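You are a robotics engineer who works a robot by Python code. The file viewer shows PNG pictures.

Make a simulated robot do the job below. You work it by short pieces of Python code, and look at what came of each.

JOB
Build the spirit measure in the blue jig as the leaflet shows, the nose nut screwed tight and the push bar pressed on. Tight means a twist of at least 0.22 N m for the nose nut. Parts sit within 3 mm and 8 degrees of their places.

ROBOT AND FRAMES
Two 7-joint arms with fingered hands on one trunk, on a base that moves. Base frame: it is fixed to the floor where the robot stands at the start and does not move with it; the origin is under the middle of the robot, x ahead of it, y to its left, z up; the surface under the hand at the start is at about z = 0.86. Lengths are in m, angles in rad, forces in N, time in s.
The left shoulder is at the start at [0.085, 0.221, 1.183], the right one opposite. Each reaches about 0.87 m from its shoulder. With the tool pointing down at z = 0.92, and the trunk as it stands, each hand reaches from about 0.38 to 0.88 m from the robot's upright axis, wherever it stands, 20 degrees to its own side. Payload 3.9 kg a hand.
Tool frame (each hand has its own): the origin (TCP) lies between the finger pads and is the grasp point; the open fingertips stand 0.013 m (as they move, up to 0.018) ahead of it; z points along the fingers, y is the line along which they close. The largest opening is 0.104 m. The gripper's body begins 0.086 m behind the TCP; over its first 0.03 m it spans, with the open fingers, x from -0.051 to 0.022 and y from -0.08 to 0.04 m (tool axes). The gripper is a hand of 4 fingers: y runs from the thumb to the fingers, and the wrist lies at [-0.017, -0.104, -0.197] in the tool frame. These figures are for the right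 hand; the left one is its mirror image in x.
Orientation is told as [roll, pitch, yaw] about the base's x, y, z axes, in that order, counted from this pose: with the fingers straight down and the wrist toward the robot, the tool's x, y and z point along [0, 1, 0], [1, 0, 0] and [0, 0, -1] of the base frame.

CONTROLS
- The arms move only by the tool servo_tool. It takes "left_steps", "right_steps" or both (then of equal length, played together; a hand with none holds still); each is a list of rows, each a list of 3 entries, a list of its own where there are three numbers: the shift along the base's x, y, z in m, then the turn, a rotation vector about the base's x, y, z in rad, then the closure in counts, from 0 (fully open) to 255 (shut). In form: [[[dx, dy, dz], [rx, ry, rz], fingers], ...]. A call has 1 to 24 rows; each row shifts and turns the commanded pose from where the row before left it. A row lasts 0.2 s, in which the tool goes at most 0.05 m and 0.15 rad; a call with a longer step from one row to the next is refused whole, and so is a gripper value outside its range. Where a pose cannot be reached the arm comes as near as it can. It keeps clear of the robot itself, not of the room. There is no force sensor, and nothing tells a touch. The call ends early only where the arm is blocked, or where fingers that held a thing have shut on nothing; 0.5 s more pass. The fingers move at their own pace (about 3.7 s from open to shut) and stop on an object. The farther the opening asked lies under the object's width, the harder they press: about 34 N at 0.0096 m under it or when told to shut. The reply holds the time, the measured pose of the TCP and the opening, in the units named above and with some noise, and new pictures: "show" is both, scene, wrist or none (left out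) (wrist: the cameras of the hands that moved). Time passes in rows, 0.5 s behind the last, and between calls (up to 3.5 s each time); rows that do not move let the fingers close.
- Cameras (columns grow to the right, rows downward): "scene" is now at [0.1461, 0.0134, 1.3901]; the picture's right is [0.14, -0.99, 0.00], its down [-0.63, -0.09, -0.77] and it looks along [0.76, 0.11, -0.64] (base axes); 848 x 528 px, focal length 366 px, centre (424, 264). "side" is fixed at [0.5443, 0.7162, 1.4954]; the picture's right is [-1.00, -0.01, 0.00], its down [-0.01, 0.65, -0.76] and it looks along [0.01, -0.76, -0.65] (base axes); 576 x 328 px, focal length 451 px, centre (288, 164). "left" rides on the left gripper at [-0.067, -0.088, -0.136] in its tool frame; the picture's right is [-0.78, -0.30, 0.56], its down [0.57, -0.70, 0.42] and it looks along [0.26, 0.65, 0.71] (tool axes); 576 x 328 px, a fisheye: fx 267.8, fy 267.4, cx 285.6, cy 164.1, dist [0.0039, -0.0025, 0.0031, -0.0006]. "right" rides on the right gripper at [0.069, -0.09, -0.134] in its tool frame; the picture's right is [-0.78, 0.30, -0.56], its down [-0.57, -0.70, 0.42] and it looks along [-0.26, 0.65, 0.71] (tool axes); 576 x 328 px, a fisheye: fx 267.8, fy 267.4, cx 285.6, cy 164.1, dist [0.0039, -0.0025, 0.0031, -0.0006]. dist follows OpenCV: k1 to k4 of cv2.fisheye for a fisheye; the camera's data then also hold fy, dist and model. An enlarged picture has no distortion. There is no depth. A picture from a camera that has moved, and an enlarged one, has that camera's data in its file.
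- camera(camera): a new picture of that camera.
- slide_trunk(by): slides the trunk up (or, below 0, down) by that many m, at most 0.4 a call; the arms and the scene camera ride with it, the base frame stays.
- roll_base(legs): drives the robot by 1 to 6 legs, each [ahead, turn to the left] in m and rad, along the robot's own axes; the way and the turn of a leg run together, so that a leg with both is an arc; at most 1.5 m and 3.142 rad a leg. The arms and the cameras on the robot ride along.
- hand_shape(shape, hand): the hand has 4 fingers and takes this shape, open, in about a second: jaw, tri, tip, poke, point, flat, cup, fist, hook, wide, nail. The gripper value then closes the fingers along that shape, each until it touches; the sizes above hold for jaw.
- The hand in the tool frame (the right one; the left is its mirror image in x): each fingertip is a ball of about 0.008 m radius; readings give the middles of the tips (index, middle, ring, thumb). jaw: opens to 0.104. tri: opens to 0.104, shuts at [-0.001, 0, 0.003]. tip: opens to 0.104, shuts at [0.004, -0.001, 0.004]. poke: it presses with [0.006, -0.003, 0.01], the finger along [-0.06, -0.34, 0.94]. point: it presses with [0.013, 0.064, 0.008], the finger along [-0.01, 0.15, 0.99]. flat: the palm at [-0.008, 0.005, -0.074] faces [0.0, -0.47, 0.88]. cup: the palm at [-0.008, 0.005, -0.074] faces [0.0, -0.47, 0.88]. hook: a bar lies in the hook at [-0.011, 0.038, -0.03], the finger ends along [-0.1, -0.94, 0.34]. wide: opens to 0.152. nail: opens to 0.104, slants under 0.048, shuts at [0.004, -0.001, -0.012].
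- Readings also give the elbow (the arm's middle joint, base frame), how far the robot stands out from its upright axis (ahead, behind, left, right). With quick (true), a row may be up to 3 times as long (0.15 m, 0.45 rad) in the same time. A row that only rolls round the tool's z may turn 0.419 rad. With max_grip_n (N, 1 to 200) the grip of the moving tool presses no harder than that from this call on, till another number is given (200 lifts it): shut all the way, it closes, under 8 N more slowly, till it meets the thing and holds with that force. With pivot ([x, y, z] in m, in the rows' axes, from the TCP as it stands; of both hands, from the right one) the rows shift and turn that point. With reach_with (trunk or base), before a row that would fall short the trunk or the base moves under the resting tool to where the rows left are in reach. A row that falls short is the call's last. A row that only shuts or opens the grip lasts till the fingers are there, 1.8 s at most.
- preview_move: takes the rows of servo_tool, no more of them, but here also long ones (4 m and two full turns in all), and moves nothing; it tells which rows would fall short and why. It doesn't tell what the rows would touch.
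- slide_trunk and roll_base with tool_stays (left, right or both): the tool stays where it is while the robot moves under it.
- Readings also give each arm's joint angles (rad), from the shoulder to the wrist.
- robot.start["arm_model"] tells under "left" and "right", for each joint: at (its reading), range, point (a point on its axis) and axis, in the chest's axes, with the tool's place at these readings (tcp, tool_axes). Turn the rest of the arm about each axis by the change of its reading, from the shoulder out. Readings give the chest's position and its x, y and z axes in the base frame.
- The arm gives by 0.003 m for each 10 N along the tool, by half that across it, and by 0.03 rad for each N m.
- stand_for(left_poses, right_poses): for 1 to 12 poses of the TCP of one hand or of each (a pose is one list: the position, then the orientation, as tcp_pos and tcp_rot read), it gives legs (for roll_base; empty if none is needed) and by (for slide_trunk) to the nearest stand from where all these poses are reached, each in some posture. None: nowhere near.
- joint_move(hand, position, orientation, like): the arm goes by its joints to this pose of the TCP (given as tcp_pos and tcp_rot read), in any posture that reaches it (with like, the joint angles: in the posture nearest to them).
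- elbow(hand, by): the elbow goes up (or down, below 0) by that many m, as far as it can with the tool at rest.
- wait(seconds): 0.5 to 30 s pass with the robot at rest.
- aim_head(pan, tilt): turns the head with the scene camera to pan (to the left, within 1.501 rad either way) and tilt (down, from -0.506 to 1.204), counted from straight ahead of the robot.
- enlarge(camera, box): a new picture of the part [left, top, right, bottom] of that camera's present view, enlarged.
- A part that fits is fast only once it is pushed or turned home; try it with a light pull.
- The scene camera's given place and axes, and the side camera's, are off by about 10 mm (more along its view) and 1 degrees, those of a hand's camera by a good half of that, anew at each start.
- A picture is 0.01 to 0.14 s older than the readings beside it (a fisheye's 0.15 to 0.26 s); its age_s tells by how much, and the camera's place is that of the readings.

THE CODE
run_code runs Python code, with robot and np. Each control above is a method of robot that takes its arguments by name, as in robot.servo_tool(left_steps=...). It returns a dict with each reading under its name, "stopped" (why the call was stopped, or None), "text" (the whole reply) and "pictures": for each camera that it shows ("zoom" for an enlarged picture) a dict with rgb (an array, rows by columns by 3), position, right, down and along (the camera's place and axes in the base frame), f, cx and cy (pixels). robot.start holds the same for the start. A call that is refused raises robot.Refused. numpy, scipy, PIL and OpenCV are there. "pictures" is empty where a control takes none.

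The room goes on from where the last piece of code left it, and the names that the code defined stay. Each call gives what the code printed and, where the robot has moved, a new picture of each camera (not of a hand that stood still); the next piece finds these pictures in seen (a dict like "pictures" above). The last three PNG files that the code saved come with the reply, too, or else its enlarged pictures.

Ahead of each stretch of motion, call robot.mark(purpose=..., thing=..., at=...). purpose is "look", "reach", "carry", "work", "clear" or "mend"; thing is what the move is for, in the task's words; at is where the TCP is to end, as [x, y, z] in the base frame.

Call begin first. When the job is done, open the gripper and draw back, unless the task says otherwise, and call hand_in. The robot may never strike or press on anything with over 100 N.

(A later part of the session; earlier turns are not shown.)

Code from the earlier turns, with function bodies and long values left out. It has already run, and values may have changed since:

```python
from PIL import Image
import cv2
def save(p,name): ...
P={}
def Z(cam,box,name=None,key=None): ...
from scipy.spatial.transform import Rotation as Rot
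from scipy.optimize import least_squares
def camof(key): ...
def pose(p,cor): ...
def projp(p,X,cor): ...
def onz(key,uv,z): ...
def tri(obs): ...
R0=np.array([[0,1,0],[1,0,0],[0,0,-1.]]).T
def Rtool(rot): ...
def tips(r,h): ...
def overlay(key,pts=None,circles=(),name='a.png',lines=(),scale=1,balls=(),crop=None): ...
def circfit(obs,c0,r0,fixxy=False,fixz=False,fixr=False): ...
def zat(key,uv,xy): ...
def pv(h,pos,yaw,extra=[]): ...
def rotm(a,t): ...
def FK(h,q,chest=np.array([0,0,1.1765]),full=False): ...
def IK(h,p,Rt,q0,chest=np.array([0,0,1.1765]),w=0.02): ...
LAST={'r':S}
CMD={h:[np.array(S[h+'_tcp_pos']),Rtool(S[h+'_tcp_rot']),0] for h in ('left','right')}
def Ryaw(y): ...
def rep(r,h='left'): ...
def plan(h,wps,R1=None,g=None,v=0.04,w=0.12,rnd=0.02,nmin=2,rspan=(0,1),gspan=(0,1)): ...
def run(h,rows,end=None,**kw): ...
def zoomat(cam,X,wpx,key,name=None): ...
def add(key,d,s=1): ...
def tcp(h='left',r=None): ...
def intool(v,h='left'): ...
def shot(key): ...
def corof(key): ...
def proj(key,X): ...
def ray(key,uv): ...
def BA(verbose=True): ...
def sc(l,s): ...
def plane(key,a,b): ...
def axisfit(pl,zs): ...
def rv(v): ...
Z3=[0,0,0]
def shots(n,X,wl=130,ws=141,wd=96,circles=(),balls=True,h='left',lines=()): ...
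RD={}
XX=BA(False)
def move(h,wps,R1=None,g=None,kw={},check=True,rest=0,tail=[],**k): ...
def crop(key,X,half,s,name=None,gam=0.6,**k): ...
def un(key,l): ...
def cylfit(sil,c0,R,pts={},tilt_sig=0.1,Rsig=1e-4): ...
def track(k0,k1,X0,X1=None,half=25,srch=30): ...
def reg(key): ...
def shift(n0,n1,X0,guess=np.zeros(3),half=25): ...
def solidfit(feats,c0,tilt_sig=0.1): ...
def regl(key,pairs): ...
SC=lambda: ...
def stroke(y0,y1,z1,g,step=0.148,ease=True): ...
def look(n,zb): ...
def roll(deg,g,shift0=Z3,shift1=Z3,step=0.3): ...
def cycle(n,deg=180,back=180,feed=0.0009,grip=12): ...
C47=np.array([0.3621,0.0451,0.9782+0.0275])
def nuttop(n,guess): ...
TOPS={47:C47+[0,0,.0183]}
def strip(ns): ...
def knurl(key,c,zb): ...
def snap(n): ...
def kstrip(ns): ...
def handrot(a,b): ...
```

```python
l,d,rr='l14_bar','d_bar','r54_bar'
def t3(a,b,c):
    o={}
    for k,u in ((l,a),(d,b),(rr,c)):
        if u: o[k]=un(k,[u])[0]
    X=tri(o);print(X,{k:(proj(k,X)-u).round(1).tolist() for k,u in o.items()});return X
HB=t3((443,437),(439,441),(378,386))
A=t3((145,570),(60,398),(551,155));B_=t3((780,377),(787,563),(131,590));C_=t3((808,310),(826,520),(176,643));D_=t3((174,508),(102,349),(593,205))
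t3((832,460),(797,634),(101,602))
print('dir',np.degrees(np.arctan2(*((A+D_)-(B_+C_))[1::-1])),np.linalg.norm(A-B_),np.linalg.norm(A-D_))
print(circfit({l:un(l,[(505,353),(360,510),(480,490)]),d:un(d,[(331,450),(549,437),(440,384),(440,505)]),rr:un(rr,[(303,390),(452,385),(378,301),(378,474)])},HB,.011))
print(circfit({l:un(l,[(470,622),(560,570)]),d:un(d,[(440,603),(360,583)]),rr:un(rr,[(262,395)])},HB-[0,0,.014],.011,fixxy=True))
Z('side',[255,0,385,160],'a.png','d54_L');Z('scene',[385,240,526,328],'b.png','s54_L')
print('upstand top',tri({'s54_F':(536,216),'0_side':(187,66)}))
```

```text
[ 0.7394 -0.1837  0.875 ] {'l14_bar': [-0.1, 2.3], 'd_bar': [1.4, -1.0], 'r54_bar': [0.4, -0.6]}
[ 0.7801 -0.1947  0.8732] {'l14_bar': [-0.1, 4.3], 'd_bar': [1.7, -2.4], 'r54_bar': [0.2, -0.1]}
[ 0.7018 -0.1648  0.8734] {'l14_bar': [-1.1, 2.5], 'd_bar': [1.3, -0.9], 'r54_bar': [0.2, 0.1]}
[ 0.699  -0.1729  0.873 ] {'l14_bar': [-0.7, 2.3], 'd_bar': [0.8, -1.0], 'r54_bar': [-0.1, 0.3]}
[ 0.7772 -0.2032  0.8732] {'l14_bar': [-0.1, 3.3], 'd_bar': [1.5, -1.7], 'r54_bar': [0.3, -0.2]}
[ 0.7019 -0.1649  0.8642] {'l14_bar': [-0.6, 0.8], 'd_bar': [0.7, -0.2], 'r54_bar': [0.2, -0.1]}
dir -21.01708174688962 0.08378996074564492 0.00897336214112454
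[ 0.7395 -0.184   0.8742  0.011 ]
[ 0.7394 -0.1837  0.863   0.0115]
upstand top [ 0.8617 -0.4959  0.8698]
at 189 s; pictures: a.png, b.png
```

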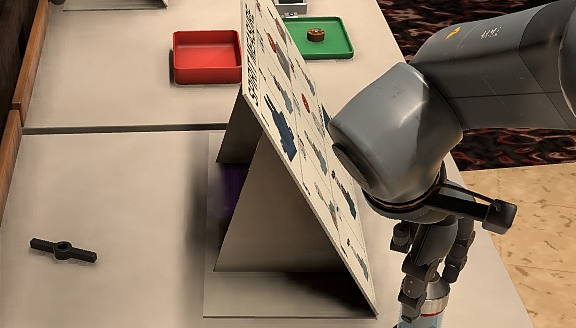

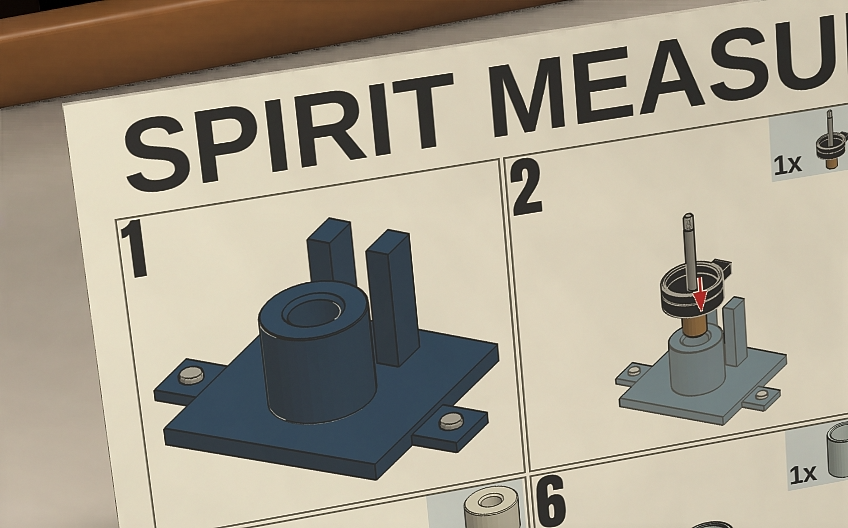

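```python
o={'1_scene':(357,183),'s54_F':(360,227),'0_right':(262,117),'0_scene':(490,218)}
Wp=tri(o);print('wall',Wp,{k:(proj(k,Wp)-u).round(1).tolist() for k,u in o.items()})
print('leaflet corner',tri({'s54_L':(63,103),'d54_L':(244,92)}))
LP=np.array([[0.383+(0.548-0.383)*t,y,0.863+(1.122-0.863)*t] for t in np.linspace(0,1,14) for y in np.linspace(-0.068,-0.5,22)]+[[0.57-0.035*t,y,0.863+0.22*t] for t in np.linspace(0,1,10) for y in (-0.15,-0.42)])
def wall(p): return ((0.840-0.066*(p[1]+0.084))-p[0])*0.998
def caps(q,base,cz,h='left'):
    p,Rt,pts,ax=FK(h,q,np.array([0,0,cz]),True);Rb=rv([0,0,base[2]]);T=lambda x:Rb@x+[base[0],base[1],0]
    w=pts[5];w5=w+0.0617*ax[5];cam=p+Rt@[-0.067,-0.088,-0.136]
    return [(T(a),T(b),r_) for a,b,r_ in [(pts[1],pts[3],.06),(pts[3],w5,.047),(w5+0.015*ax[5],w-0.015*ax[5],.05),(w,p+Rt@[0.01,0.01,-0.08],.042),(cam,cam+Rt@[-0.005,-0.013,-0.015],.03),(p+Rt@[0.01,0.01,-0.06],p+Rt@[0,0,-0.03],.045)]]
def clear(q,base,cz):
    cl=[];cw=[]
    for a,b,r_ in caps(q,base,cz):
        t=np.clip((LP-a)@(b-a)/((b-a)@(b-a)),0,1);cl.append(np.linalg.norm(LP-a-np.outer(t,b-a),axis=1).min()-r_);cw.append(min(wall(a),wall(b))-r_)
    return round(min(cl),3),int(np.argmin(cl)),round(min(cw),3)
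def IKb(p,Rt,q0,base,cz):
    Rb=rv([0,0,base[2]]);return IK('left',Rb.T@(np.array(p)-[base[0],base[1],0]),Rb.T@Rt,q0,np.array([0,0,cz]))
def Rlean(yaw,lean): return Ryaw(yaw)@rv([0,np.radians(lean),0])
BAR=np.array([0.7395,-0.184,0.874])
for th,fw in ((-35,0),(-45,0),(-55,0),(-30,.06),(-20,.1)):
  base=[fw*np.cos(np.radians(th/2)),fw*np.sin(np.radians(th/2)),np.radians(th)]
  for cz in (1.298,1.22):
    for yaw,lean in ((-111,10),(-100,8),(-95,0),(-70,0)):
        q,e=IKb(BAR,Rlean(yaw,lean),np.array([1.2,0.8,-0.9,0.9,1.8,-1.3,-1.2]),base,cz)
        print(th,fw,cz,yaw,lean,q.round(2),round(e,3),clear(q,base,cz))
```

```text
wall [ 0.8502 -0.0318  0.9466] {'1_scene': [0.5, -1.9], 's54_F': [3.8, -1.7], '0_right': [-4.6, 0.8], '0_scene': [-2.9, 0.4]}
leaflet corner [ 0.5296 -0.0675  1.1272]
-35 0 1.298 -111 10 [ 1.05  0.47 -0.6   0.37  1.59 -1.12 -1.64] 0.016 (np.float64(0.012), 1, np.float64(0.026))
-35 0 1.298 -100 8 [ 0.89  0.56 -0.58  0.71  1.46 -1.03 -1.27] 0.0 (np.float64(0.014), 1, np.float64(0.034))
-35 0 1.298 -95 0 [ 1.05  0.48 -0.64  0.36  1.59 -1.07 -1.3 ] 0.047 (np.float64(0.011), 1, np.float64(0.025))
-35 0 1.298 -70 0 [ 0.84  0.74 -0.9   1.    1.42 -0.73 -0.42] 0.0 (np.float64(0.015), 1, np.float64(0.049))
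-35 0 1.22 -111 10 [ 0.93  0.7  -0.63  0.89  1.58 -1.18 -1.32] 0.0 (np.float64(0.032), 1, np.float64(0.019))
-35 0 1.22 -100 8 [ 0.9   0.77 -0.71  1.02  1.56 -1.06 -1.04] 0.0 (np.float64(0.034), 1, np.float64(0.032))
-35 0 1.22 -95 0 [ 0.96  0.68 -0.64  0.83  1.55 -1.17 -1.01] 0.0 (np.float64(0.03), 1, np.float64(0.015))
-35 0 1.22 -70 0 [ 0.87  0.89 -0.89  1.22  1.4  -0.83 -0.27] 0.0 (np.float64(0.028), 1, np.float64(0.049))
-45 0 1.298 -111 10 [ 0.67  0.82 -0.51  0.92  1.61 -1.08 -1.41] 0.0 (np.float64(0.031), 1, np.float64(0.02))
-45 0 1.298 -100 8 [ 0.62  0.88 -0.56  1.04  1.57 -0.96 -1.13] 0.0 (np.float64(0.031), 1, np.float64(0.033))
-45 0 1.298 -95 0 [ 0.71  0.82 -0.55  0.87  1.61 -1.05 -1.09] 0.0 (np.float64(0.03), 1, np.float64(0.016))
-45 0 1.298 -70 0 [ 0.62  1.03 -0.83  1.24  1.44 -0.66 -0.31] 0.0 (np.float64(0.024), 1, np.float64(0.049))
-45 0 1.22 -111 10 [ 0.69  1.01 -0.58  1.16  1.71 -1.11 -1.24] 0.0 (np.float64(0.047), 1, np.float64(0.018))
-45 0 1.22 -100 8 [ 0.67  1.08 -0.65  1.25  1.68 -0.97 -0.98] 0.0 (np.float64(0.044), 1, np.float64(0.031))
-45 0 1.22 -95 0 [ 0.72  1.01 -0.62  1.12  1.7  -1.08 -0.91] 0.0 (np.float64(0.047), 1, np.float64(0.014))
-45 0 1.22 -70 0 [ 0.6   1.14 -0.7   1.41  1.4  -0.8  -0.21] 0.0 (np.float64(0.034), 1, np.float64(0.049))
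-55 0 1.298 -111 10 [ 0.39  1.07 -0.41  1.12  1.76 -1.   -1.37] 0.0 (np.float64(0.042), 1, np.float64(0.02))
-55 0 1.298 -100 8 [ 0.37  1.15 -0.5   1.21  1.76 -0.84 -1.11] 0.0 (np.float64(0.041), 1, np.float64(0.032))
-55 0 1.298 -95 0 [ 0.44  1.09 -0.49  1.08  1.78 -0.96 -1.05] 0.0 (np.float64(0.043), 1, np.float64(0.015))
-55 0 1.298 -70 0 [ 0.35  1.27 -0.7   1.38  1.53 -0.56 -0.27] 0.0 (np.float64(0.027), 1, np.float64(0.049))
-55 0 1.22 -111 10 [ 0.37  1.24 -0.38  1.31  1.82 -1.04 -1.23] 0.0 (np.float64(0.051), 1, np.float64(0.018))
-55 0 1.22 -100 8 [ 0.33  1.29 -0.42  1.39  1.77 -0.91 -0.98] 0.0 (np.float64(0.047), 1, np.float64(0.031))
-55 0 1.22 -95 0 [ 0.38  1.2  -0.35  1.28  1.74 -1.06 -0.89] 0.0 (np.float64(0.05), 1, np.float64(0.014))
-55 0 1.22 -70 0 [ 0.29  1.39 -0.53  1.54  1.53 -0.68 -0.18] 0.0 (np.float64(0.033), 1, np.float64(0.049))
-30 0.06 1.298 -111 10 [ 0.8   0.63 -0.73  1.04  1.53 -1.04 -1.28] 0.0 (np.float64(0.048), 1, np.float64(0.019))
-30 0.06 1.298 -100 8 [ 0.79  0.69 -0.8   1.14  1.48 -0.92 -1.  ] 0.0 (np.float64(0.046), 1, np.float64(0.031))
-30 0.06 1.298 -95 0 [ 0.83  0.62 -0.76  1.    1.53 -1.01 -0.95] 0.0 (np.float64(0.048), 1, np.float64(0.014))
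-30 0.06 1.298 -70 0 [ 0.76  0.77 -0.95  1.3   1.22 -0.72 -0.18] 0.0 (np.float64(0.034), 1, np.float64(0.049))
-30 0.06 1.22 -111 10 [ 0.84  0.77 -0.74  1.25  1.57 -1.1  -1.12] 0.0 (np.float64(0.061), 1, np.float64(0.017))
-30 0.06 1.22 -100 8 [ 0.83  0.82 -0.8   1.34  1.51 -0.99 -0.85] 0.0 (np.float64(0.057), 1, np.float64(0.03))
-30 0.06 1.22 -95 0 [ 0.88  0.77 -0.78  1.22  1.56 -1.07 -0.79] 0.0 (np.float64(0.062), 1, np.float64(0.012))
-30 0.06 1.22 -70 0 [ 0.87  0.94 -1.01  1.48  1.29 -0.78 -0.05] 0.0 (np.float64(0.045), 1, np.float64(0.049))
-20 0.1 1.298 -111 10 [ 0.89  0.45 -0.84  1.04  1.48 -1.02 -1.23] 0.0 (np.float64(0.054), 1, np.float64(0.018))
-20 0.1 1.298 -100 8 [ 0.87  0.5  -0.91  1.14  1.41 -0.91 -0.94] 0.0 (np.float64(0.051), 1, np.float64(0.031))
-20 0.1 1.298 -95 0 [ 0.92  0.44 -0.87  1.    1.47 -0.99 -0.9 ] 0.0 (np.float64(0.055), 1, np.float64(0.014))
-20 0.1 1.298 -70 0 [ 0.86  0.59 -1.05  1.29  1.13 -0.74 -0.12] 0.0 (np.float64(0.039), 1, np.float64(0.049))
-20 0.1 1.22 -111 10 [ 0.96  0.59 -0.87  1.26  1.53 -1.08 -1.06] 0.0 (np.float64(0.068), 1, np.float64(0.017))
-20 0.1 1.22 -100 8 [ 0.94  0.63 -0.91  1.34  1.43 -0.99 -0.79] 0.0 (np.float64(0.062), 1, np.float64(0.029))
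-20 0.1 1.22 -95 0 [ 0.97  0.58 -0.89  1.22  1.5  -1.06 -0.73] 0.0 (np.float64(0.069), 1, np.float64(0.012))
-20 0.1 1.22 -70 0 [ 0.95  0.72 -1.06  1.47  1.18 -0.83 -0.01] 0.0 (np.float64(0.051), 1, np.float64(0.049))
at 189 s; pictures: none, as the robot has not moved
```

```python
im=P['1_scene']['rgb'][420:528,440:780];Image.fromarray(cv2.resize(im,None,fx=3,fy=3,interpolation=cv2.INTER_CUBIC)).save('a.png')
Z('scene',[560,400,800,528],'b.png');Z('side',[380,0,576,120],'c.png')
rot=Rot.from_matrix(Rlean(-100,8)@R0.T).as_euler('xyz').tolist()
print(robot.stand_for(left_poses=[list(map(float,BAR))+rot,list(map(float,BAR+[0,0,0.1]))+rot])['text'])
```

```text
legs: [[0.0, -0.588], [0.2704, 0.0], [0.0, 0.588]]
by: 0.0
at 189 s; pictures: scene, side, a.png, b.png, c.png
```

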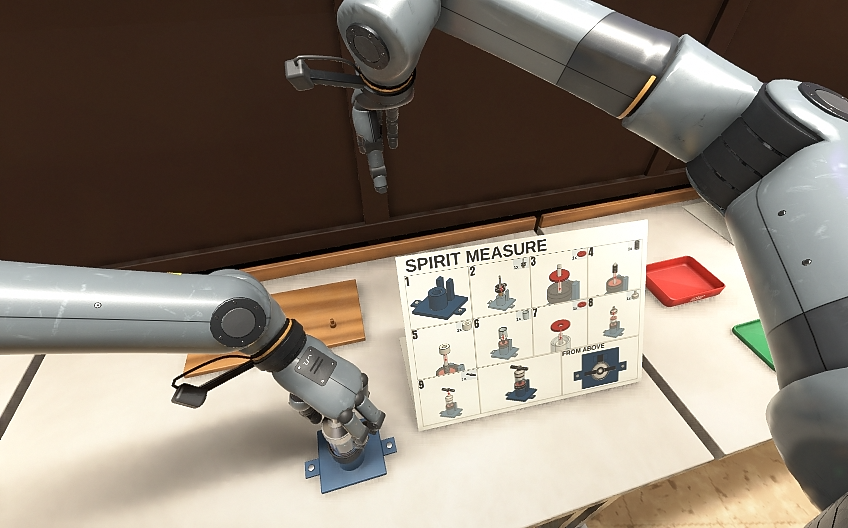

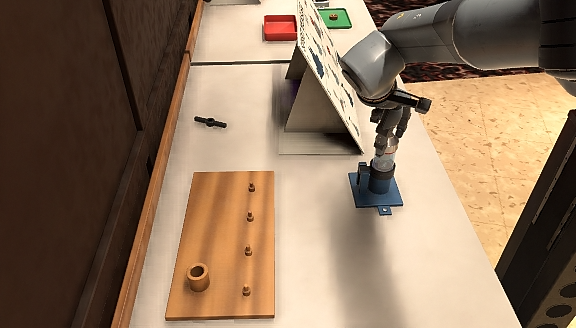

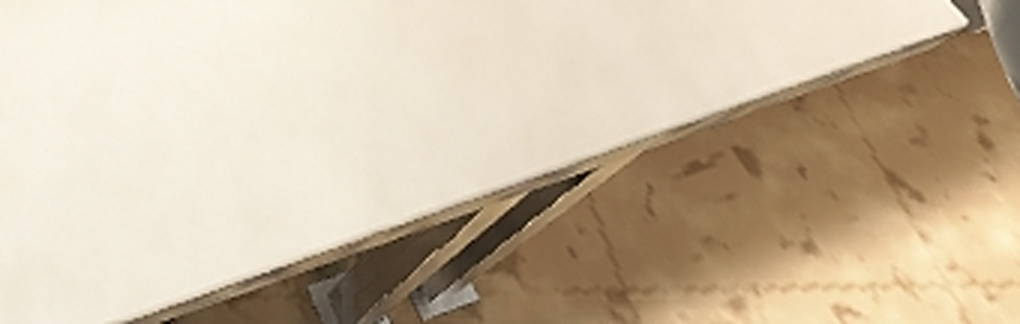

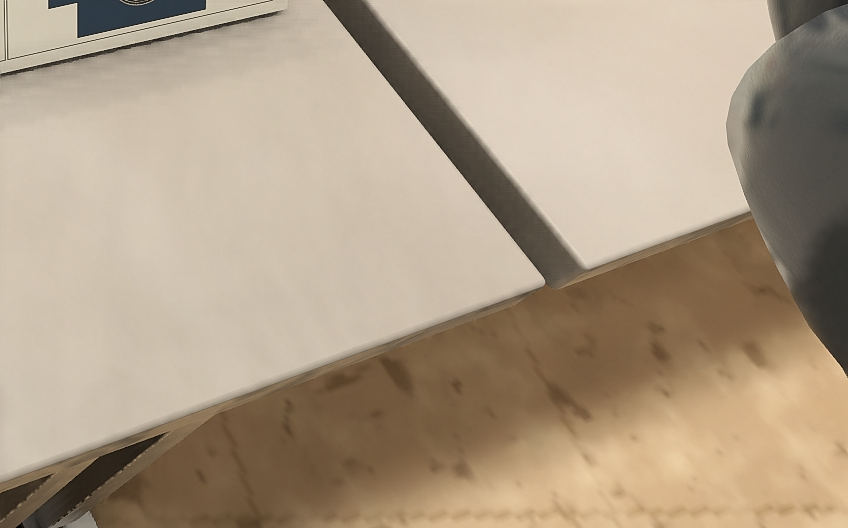

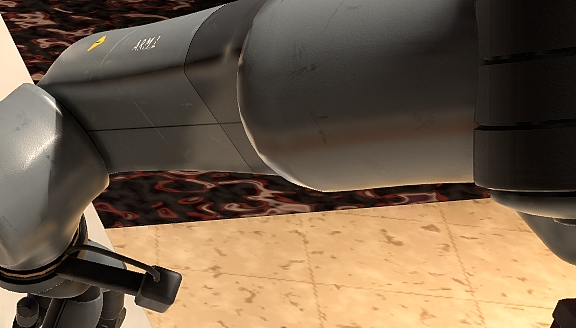

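```python
robot.mark(purpose='reach',thing='push bar',at=[0.7395,-0.184,0.874])
p=CMD['left'][0]
r=move('left',[[p[0],p[1],1.062],[0.51,0.335,1.02]],Rlean(-68,4),172,rnd=0.025,gspan=(0.3,0.8),rspan=(0.25,1.0))
q=np.array(r['left_joint angles'])
for f in np.linspace(0,1,6):
    th=np.radians(-30*f);base=[0.065*f*np.cos(th/2),0.065*f*np.sin(th/2),th]
    print(round(f,1),clear(q,base,1.298),[round(min(a[2],b[2])-r_,3) for a,b,r_ in caps(q,base,1.298)][:2])
def simpath(q,base,cz,poses):
    Rb=rv([0,0,base[2]]);out=[];q=np.array(q,float)
    for p,Rt in poses:
        p=Rb.T@(np.array(p)-[base[0],base[1],0]);Rt=Rb.T@Rt
        for it in range(8):
            a,b,pts,ax=FK('left',q,np.array([0,0,cz]),True);J=np.r_[np.cross(ax,a-pts).T,ax.T]
            q=q+np.linalg.pinv(J,1e-3)@np.r_[p-a,Rot.from_matrix(Rt@b.T).as_rotvec()]
        out.append(q.copy())
    return out
p1=rv([0,0,th])@CMD['left'][0]+[base[0],base[1],0];print(p1)
path=np.r_[np.linspace(p1,[0.725,-0.10,0.97],5),np.linspace([0.725,-0.10,0.97],BAR+[0,0,0.06],4)[1:],np.linspace(BAR+[0,0,.06],BAR,3)[1:]]
for pp,qq in zip(path,simpath(q,base,1.298,[(x,Rlean(-98,4)) for x in path])): print(pp.round(3),qq.round(2),clear(qq,base,1.298))
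```

```text
t 192.2 stopped None | pos [0.5074, 0.3341, 1.0201] rot [0.065, 0.001, -1.184] w 0.0346 | cmd [0.51  0.335 1.02 ] [ 0.07   0.    -1.187] 172
  tips [[-0.0091, 0.0238, 0.0042], [0.011, 0.0239, 0.0044], [0.0305, -0.0067, -0.0535], [0.0005, -0.0259, 0.003]] q [1.508, 1.696, -1.815, 1.918, 2.342, -0.7, -1.148] chest [0.0012, 0.0, 1.2969]
0.0 (np.float64(0.351), 5, np.float64(0.25)) [np.float64(1.257), np.float64(1.204)]
0.2 (np.float64(0.296), 5, np.float64(0.209)) [np.float64(1.257), np.float64(1.204)]
0.4 (np.float64(0.241), 5, np.float64(0.175)) [np.float64(1.257), np.float64(1.204)]
0.6 (np.float64(0.188), 3, np.float64(0.139)) [np.float64(1.257), np.float64(1.204)]
0.8 (np.float64(0.141), 3, np.float64(0.105)) [np.float64(1.257), np.float64(1.204)]
1.0 (np.float64(0.106), 3, np.float64(0.079)) [np.float64(1.257), np.float64(1.204)]
[0.672  0.0183 1.02  ]
[0.672 0.018 1.02 ] [ 1.5   1.69 -1.81  1.91  2.35 -0.7  -1.16] (np.float64(0.107), 3, np.float64(0.078))
[ 0.685 -0.011  1.008] [ 1.49  1.57 -1.81  1.83  2.35 -0.66 -1.13] (np.float64(0.109), 3, np.float64(0.066))
[ 0.698 -0.041  0.995] [ 1.48  1.46 -1.8   1.74  2.36 -0.64 -1.12] (np.float64(0.119), 3, np.float64(0.055))
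[ 0.712 -0.07   0.982] [ 1.46  1.34 -1.78  1.64  2.36 -0.63 -1.11] (np.float64(0.109), 4, np.float64(0.043))
[ 0.725 -0.1    0.97 ] [ 1.43  1.22 -1.76  1.52  2.37 -0.63 -1.1 ] (np.float64(0.103), 4, np.float64(0.032))
[ 0.73  -0.128  0.958] [ 1.42  1.12 -1.75  1.43  2.37 -0.62 -1.09] (np.float64(0.097), 4, np.float64(0.029))
[ 0.735 -0.156  0.946] [ 1.4   1.02 -1.73  1.33  2.37 -0.62 -1.08] (np.float64(0.095), 4, np.float64(0.026))
[ 0.74  -0.184  0.934] [ 1.38  0.91 -1.71  1.21  2.36 -0.63 -1.08] (np.float64(0.099), 1, np.float64(0.023))
[ 0.74  -0.184  0.904] [ 1.32  0.86 -1.69  1.14  2.37 -0.63 -1.13] (np.float64(0.084), 1, np.float64(0.023))
[ 0.74  -0.184  0.874] [ 1.25  0.79 -1.65  1.04  2.37 -0.63 -1.19] (np.float64(0.071), 1, np.float64(0.024))
at 192 s; pictures: scene, left, side
```

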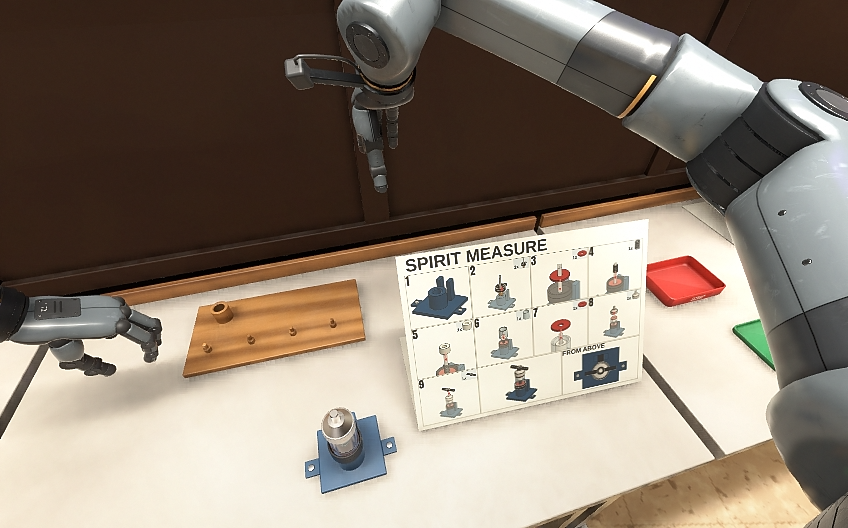

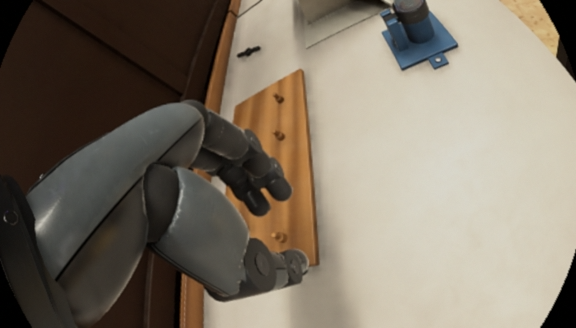

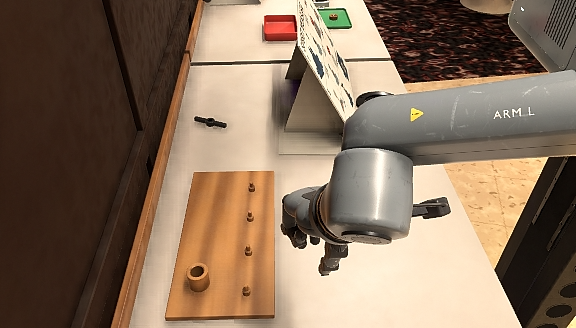

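```python
zoomat('scene',[0.362,0.046,0.97],141,'s55_J');print(reg('s55_J'));crop('s55_J',[.362,.046,.99],150,3,'a.png',circles=[([.3624,.046,1.0234],.0048)])
b0=LAST['r']['robot x, y, heading']
r=robot.roll_base(legs=[[0.065,-0.5236]]);print(r['text'])
def rebase(b0,b1):
    Rb=rv([0,0,b1[2]-b0[2]])
    for h in CMD:
        CMD[h][0]=Rb@(CMD[h][0]-[b0[0],b0[1],0])+[b1[0],b1[1],0];CMD[h][1]=Rb@CMD[h][1]
rebase(b0,r['robot x, y, heading']);rep(r)
```

```text
(array([0.2, 1.2]), 0.97)
time: 194.5
left_tcp_pos: [0.6706, 0.025, 1.0203]
left_tcp_rot: [0.073, -0.001, -1.699]
left_grip_width: 0.0346
left_shape: tri
left_fingertips: [[-0.0091, 0.0238, 0.0042], [0.011, 0.0239, 0.0044], [0.0305, -0.0067, -0.0535], [0.0005, -0.0259, 0.003]]
left_joint angles: [1.503, 1.698, -1.813, 1.92, 2.344, -0.693, -1.154]
left_elbow: [0.4513, 0.3254, 1.3837]
right_tcp_pos: [0.5807, -0.3793, 1.2237]
right_tcp_rot: [0.0, 0.0, -0.515]
right_grip_width: 0.1039
right_shape: jaw
right_fingertips: [[0.012, 0.0583, 0.0025], [-0.0111, 0.0599, 0.0032], [-0.0352, 0.0601, -0.0002], [-0.0003, -0.0596, 0.0018]]
right_joint angles: [1.464, 0.906, -0.97, 1.515, -2.005, 1.459, -2.262]
right_elbow: [0.1876, -0.495, 1.3469]
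trunk travel left (down, up): [-0.75, 0.19]
robot x, y, heading: [0.0604, -0.0145, -0.513]
stands out: [0.705, 0.235, 0.562, 0.434]
chest position: [0.0635, -0.0171, 1.2971]
chest axes: [[0.8705, -0.4922, -0.0004], [0.4922, 0.8705, 0.0005], [0.0001, -0.0006, 1.0]]
head pan, tilt: [-0.22, 0.78]
t 194.5 stopped None | pos [0.6706, 0.025, 1.0203] rot [0.073, -0.001, -1.699] w 0.0346 | cmd [0.6694 0.0323 1.02  ] [ 0.07   0.    -1.696] 172
  tips [[-0.0091, 0.0238, 0.0042], [0.011, 0.0239, 0.0044], [0.0305, -0.0067, -0.0535], [0.0005, -0.0259, 0.003]] q [1.503, 1.698, -1.813, 1.92, 2.344, -0.693, -1.154] chest [0.0635, -0.0171, 1.2971]
at 195 s; pictures: scene, right, left, side, a.png
```

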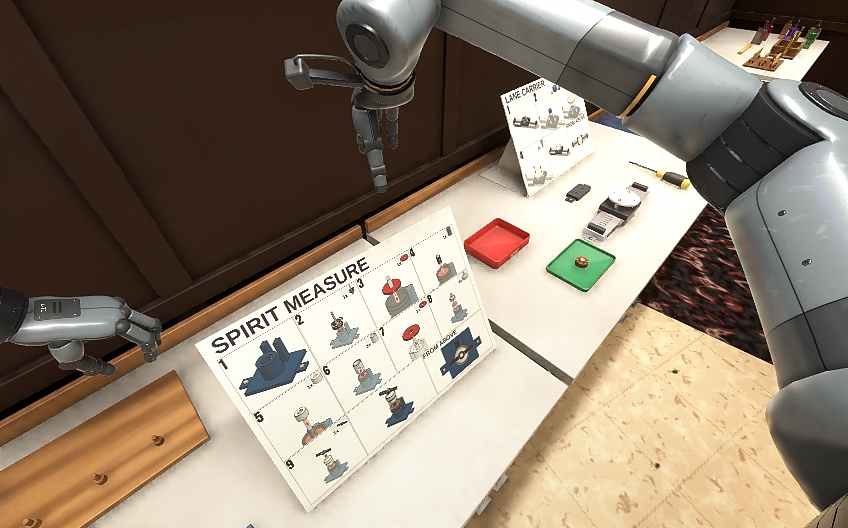

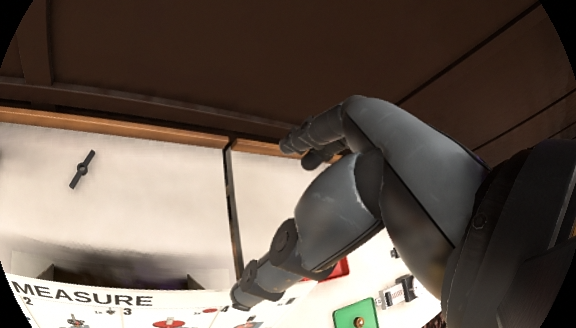

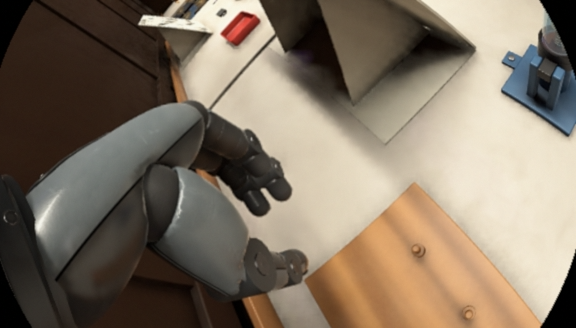

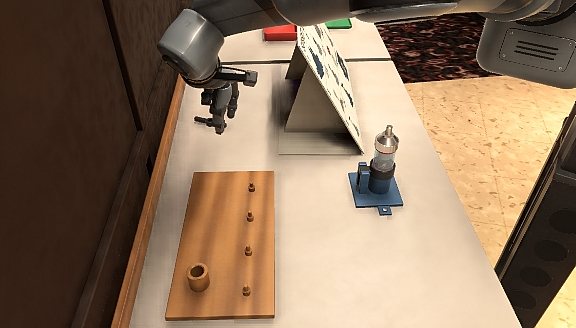

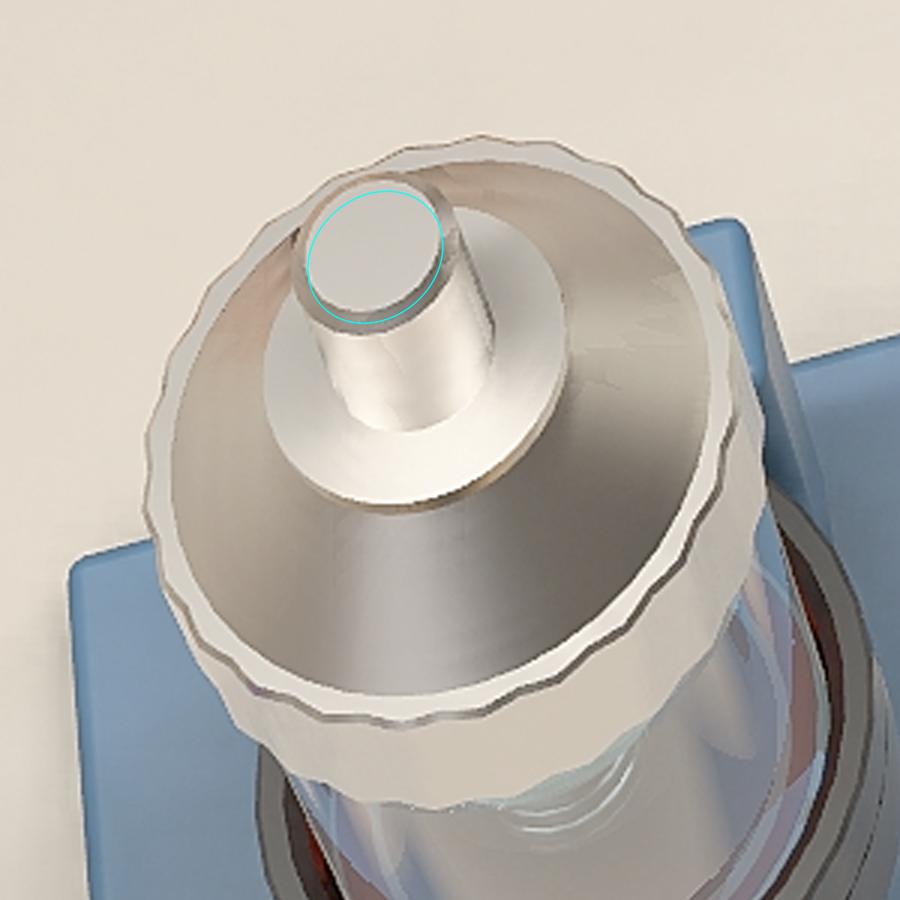

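```python
base=[0.0632,-0.0171,-0.5146];Rb=rv([0,0,base[2]])
CMD['left'][0]=Rb@np.array([0.51,0.335,1.02])+[base[0],base[1],0];CMD['left'][1]=Rb@Rlean(-68,4);print(CMD['left'][0])
zoomat('side',[0.362,0.046,0.97],110,'d55_J')
Rg=Rlean(-99,4);tgt=BAR-Rg@[0.001,-0.0003,0.003];tgt[2]=0.874
robot.mark(purpose='reach',thing='push bar',at=list(map(float,tgt)))
r=move('left',[[0.722,-0.10,0.975],[tgt[0],tgt[1],0.945],[tgt[0],tgt[1],0.900]],Rg,172,rnd=0.03,rest=2,v=0.028)
print(clear(np.array(r['left_joint angles']),base,1.298))
ub=np.array([np.cos(np.radians(-21)),np.sin(np.radians(-21)),0])
def barlines(c,u):
    v=np.cross([0,0,1],u);c=np.array(c)-[0,0,.002];return [[c+.042*u+.0045*v,c+.042*u-.0045*v,c-.042*u-.0045*v,c-.042*u+.0045*v,c+.042*u+.0045*v]]
HB=np.array([0.7395,-0.184,0.8748])
shots(56,HB,circles=[(HB,.011)],lines=barlines(HB,ub))
zoomat('right',HB+[0,0,.015],96,'r56_A');overlay('r56_A',circles=[(HB,.011)],lines=barlines(HB,ub),balls=[(t,.007) for t in tips(r,'left')[[0,1,3]]],name='b.png',scale=1.5);
```

```text
[0.672  0.0235 1.02  ]
t 197.6 stopped None | pos [0.7361, -0.1841, 0.8988] rot [0.068, -0.003, -1.731] w 0.0346 | cmd [ 0.7383 -0.1841  0.9   ] [ 0.07   0.    -1.728] 172
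  tips [[-0.0091, 0.0238, 0.0042], [0.011, 0.0239, 0.0044], [0.0305, -0.0067, -0.0535], [0.0005, -0.0259, 0.003]] q [1.292, 0.846, -1.648, 1.134, 2.335, -0.644, -1.138] chest [0.0633, -0.0164, 1.2968]
(np.float64(0.082), 1, np.float64(0.025))
at 198 s; pictures: scene, left, side, a.png, c.png, b.png
```

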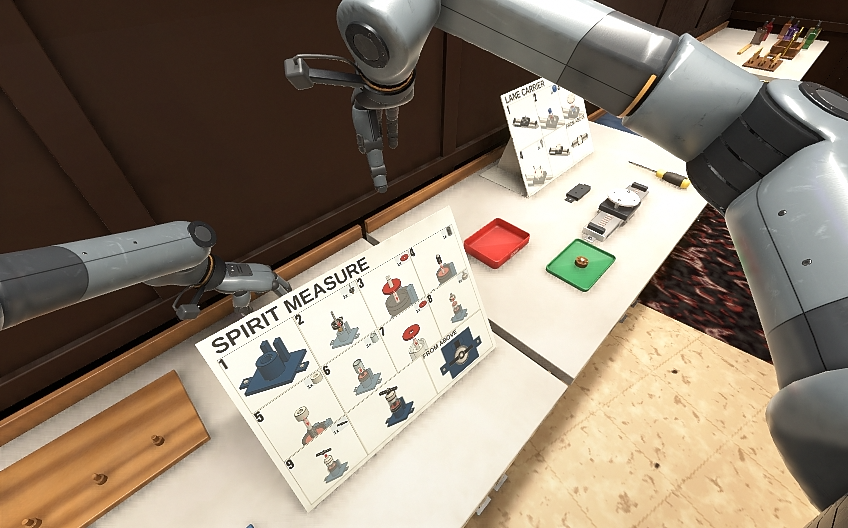

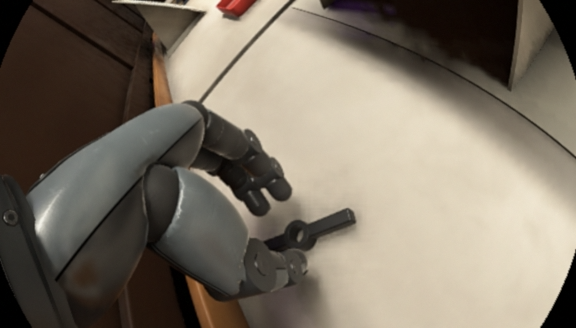

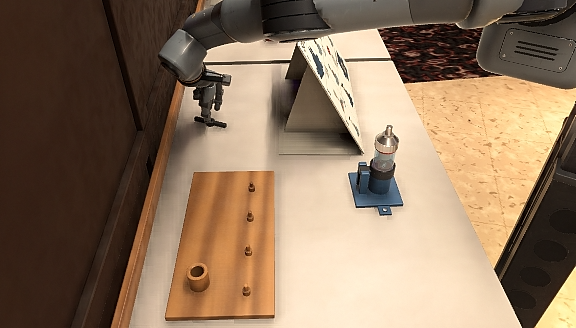

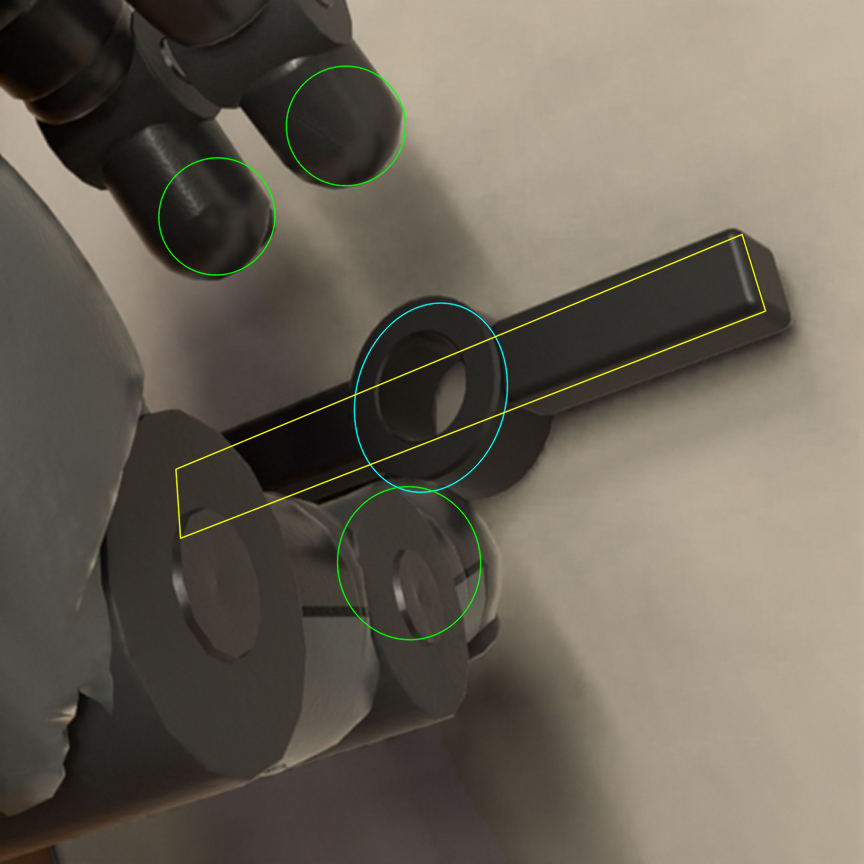

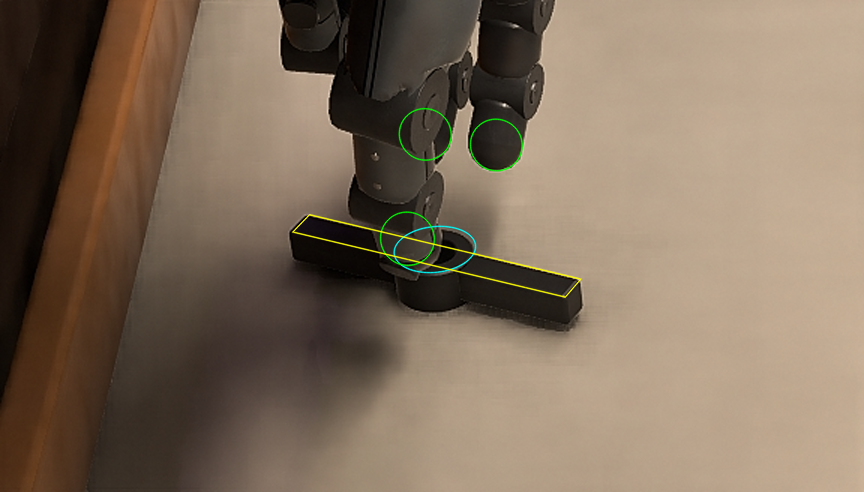

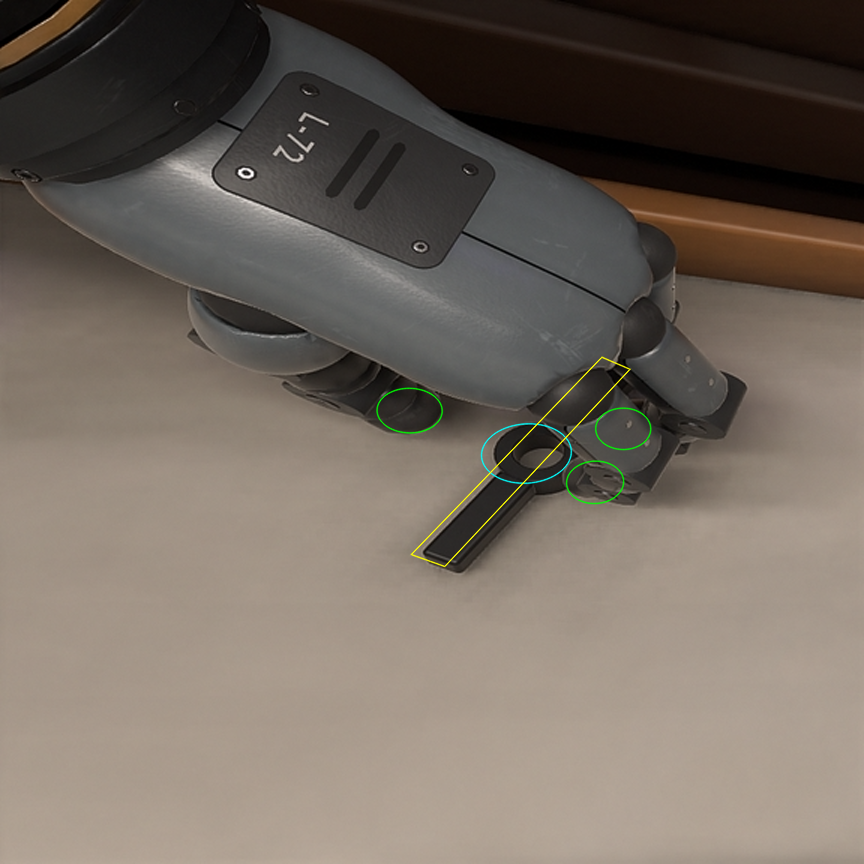

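```python
h_=onz('l56_A',(424/1.5,387/1.5),0.8748);want=h_-Rg@[0.001,-0.0003,0.004];e=want-tcp()[0];print(h_,e)
p=CMD['left'][0]
r=move('left',[p+[e[0]*0.9,e[1]*0.9,-0.012],p+[e[0]*0.9,e[1]*0.9,-0.0245]],v=0.008,rnd=0.005,rest=1,tail=[255],kw=dict(max_grip_n=12))
shots(57,HB,circles=[(HB,.011)],lines=barlines(HB,ub))
crop('d57_A',HB,100,4,'b.png',gam=0.5);
```

```text
[ 0.7395 -0.1853  0.8748] [ 0.0021 -0.0012 -0.0201]
t 200.7 stopped None | pos [0.7388, -0.1848, 0.8755] rot [0.068, -0.003, -1.731] w 0.014 | cmd [ 0.7401 -0.1852  0.8755] [ 0.07   0.    -1.728] 255
  tips [[-0.008, 0.0124, 0.0031], [0.0111, 0.0123, 0.0035], [0.0305, -0.0071, -0.0578], [0.0001, -0.0181, 0.0025]] q [1.234, 0.785, -1.604, 1.037, 2.323, -0.66, -1.185] chest [0.0634, -0.0164, 1.2968]
at 201 s; pictures: scene, left, side, a.png, c.png, b.png
```

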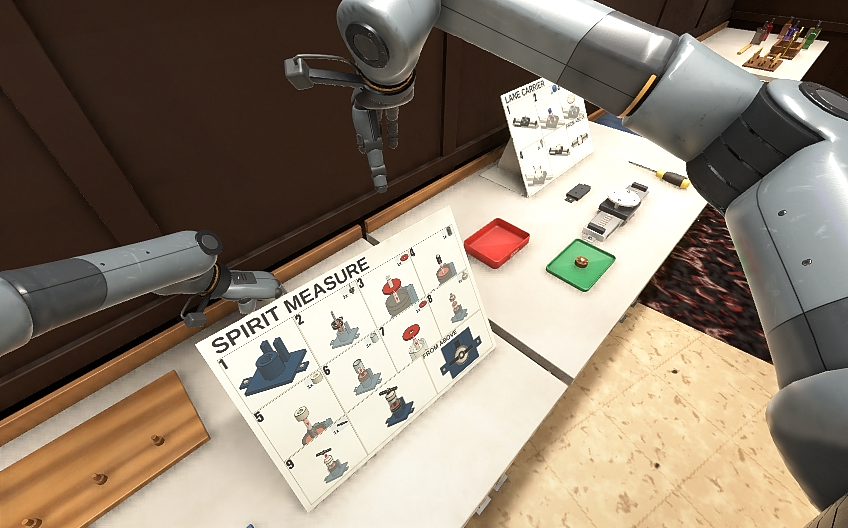

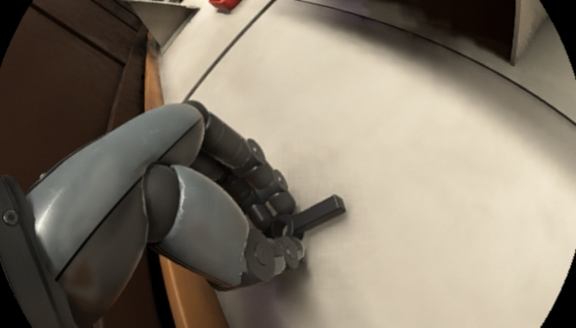

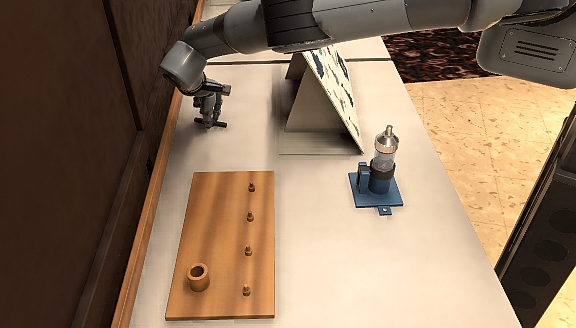

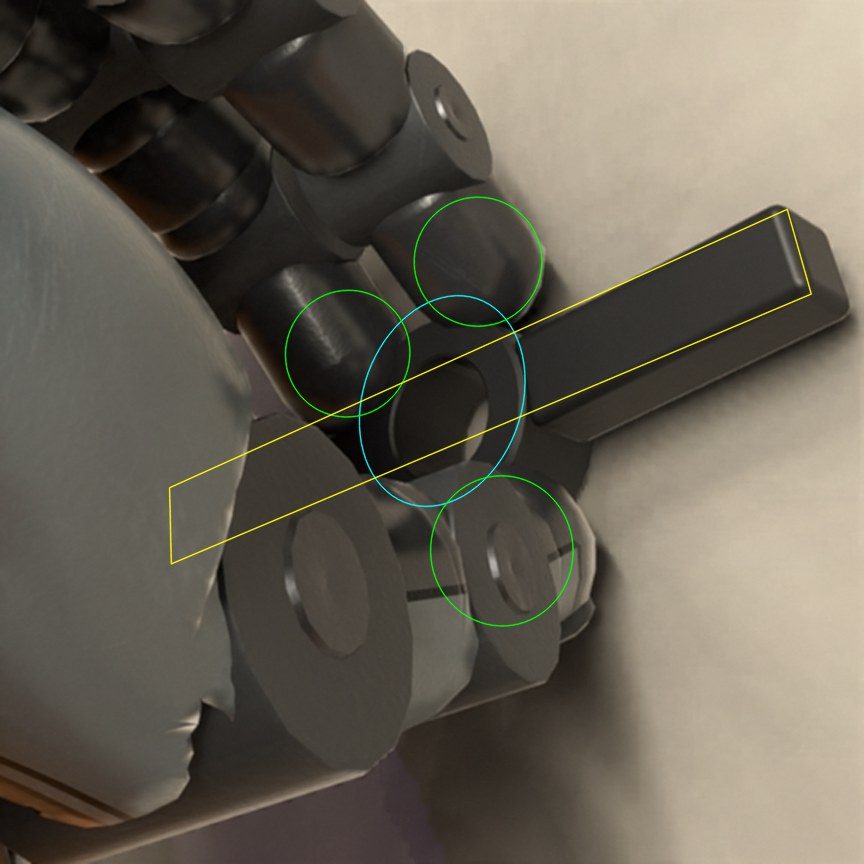

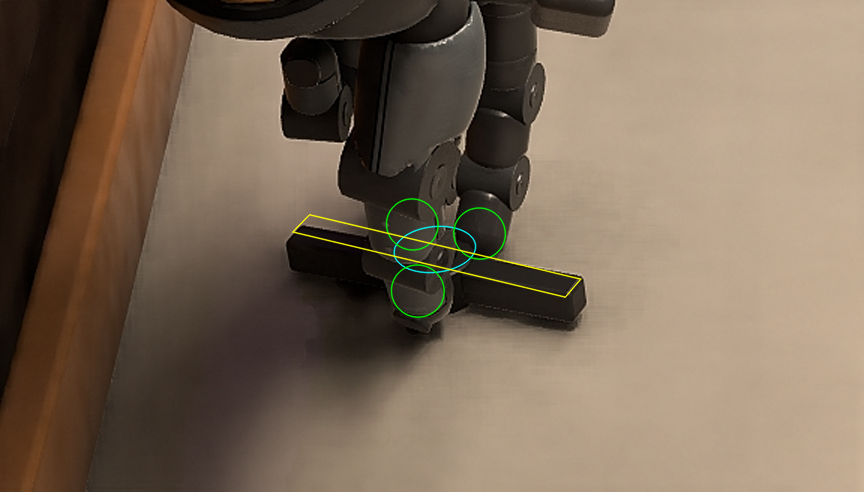

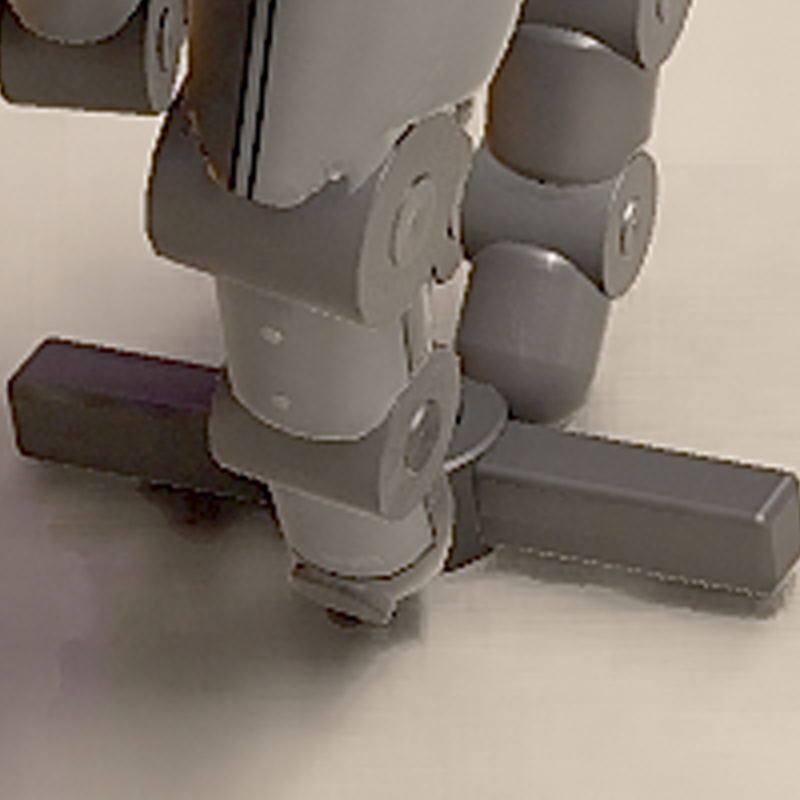

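```python
robot.mark(purpose='carry',thing='push bar',at=[0.3626,0.046,1.045])
p=CMD['left'][0]
r=move('left',[p+[0,0,0.025]],v=0.008,rest=1)
shots(58,HB+[0,0,.025],balls=False)
crop('d58_A',HB+[0,0,.025],110,4,'c.png',gam=0.5);crop('l58_A',HB+[-.01,0.003,.025],220,2,'a.png',gam=0.5)
zoomat('right',HB+[0,0,.025],96,'r58_A');crop('r58_A',HB+[0,0,.025],140,3,'b.png',gam=0.5);
```

```text
t 202.0 stopped None | pos [0.7394, -0.1849, 0.9004] rot [0.068, -0.003, -1.731] w 0.0139 | cmd [ 0.7401 -0.1852  0.9005] [ 0.07   0.    -1.728] 255
  tips [[-0.008, 0.0124, 0.0031], [0.0111, 0.0123, 0.0035], [0.0302, -0.0045, -0.0638], [0.0001, -0.0166, 0.0033]] q [1.293, 0.836, -1.648, 1.114, 2.344, -0.653, -1.147] chest [0.0638, -0.0166, 1.2979]
at 202 s; pictures: scene, left, side, c.png, a.png, b.png
```

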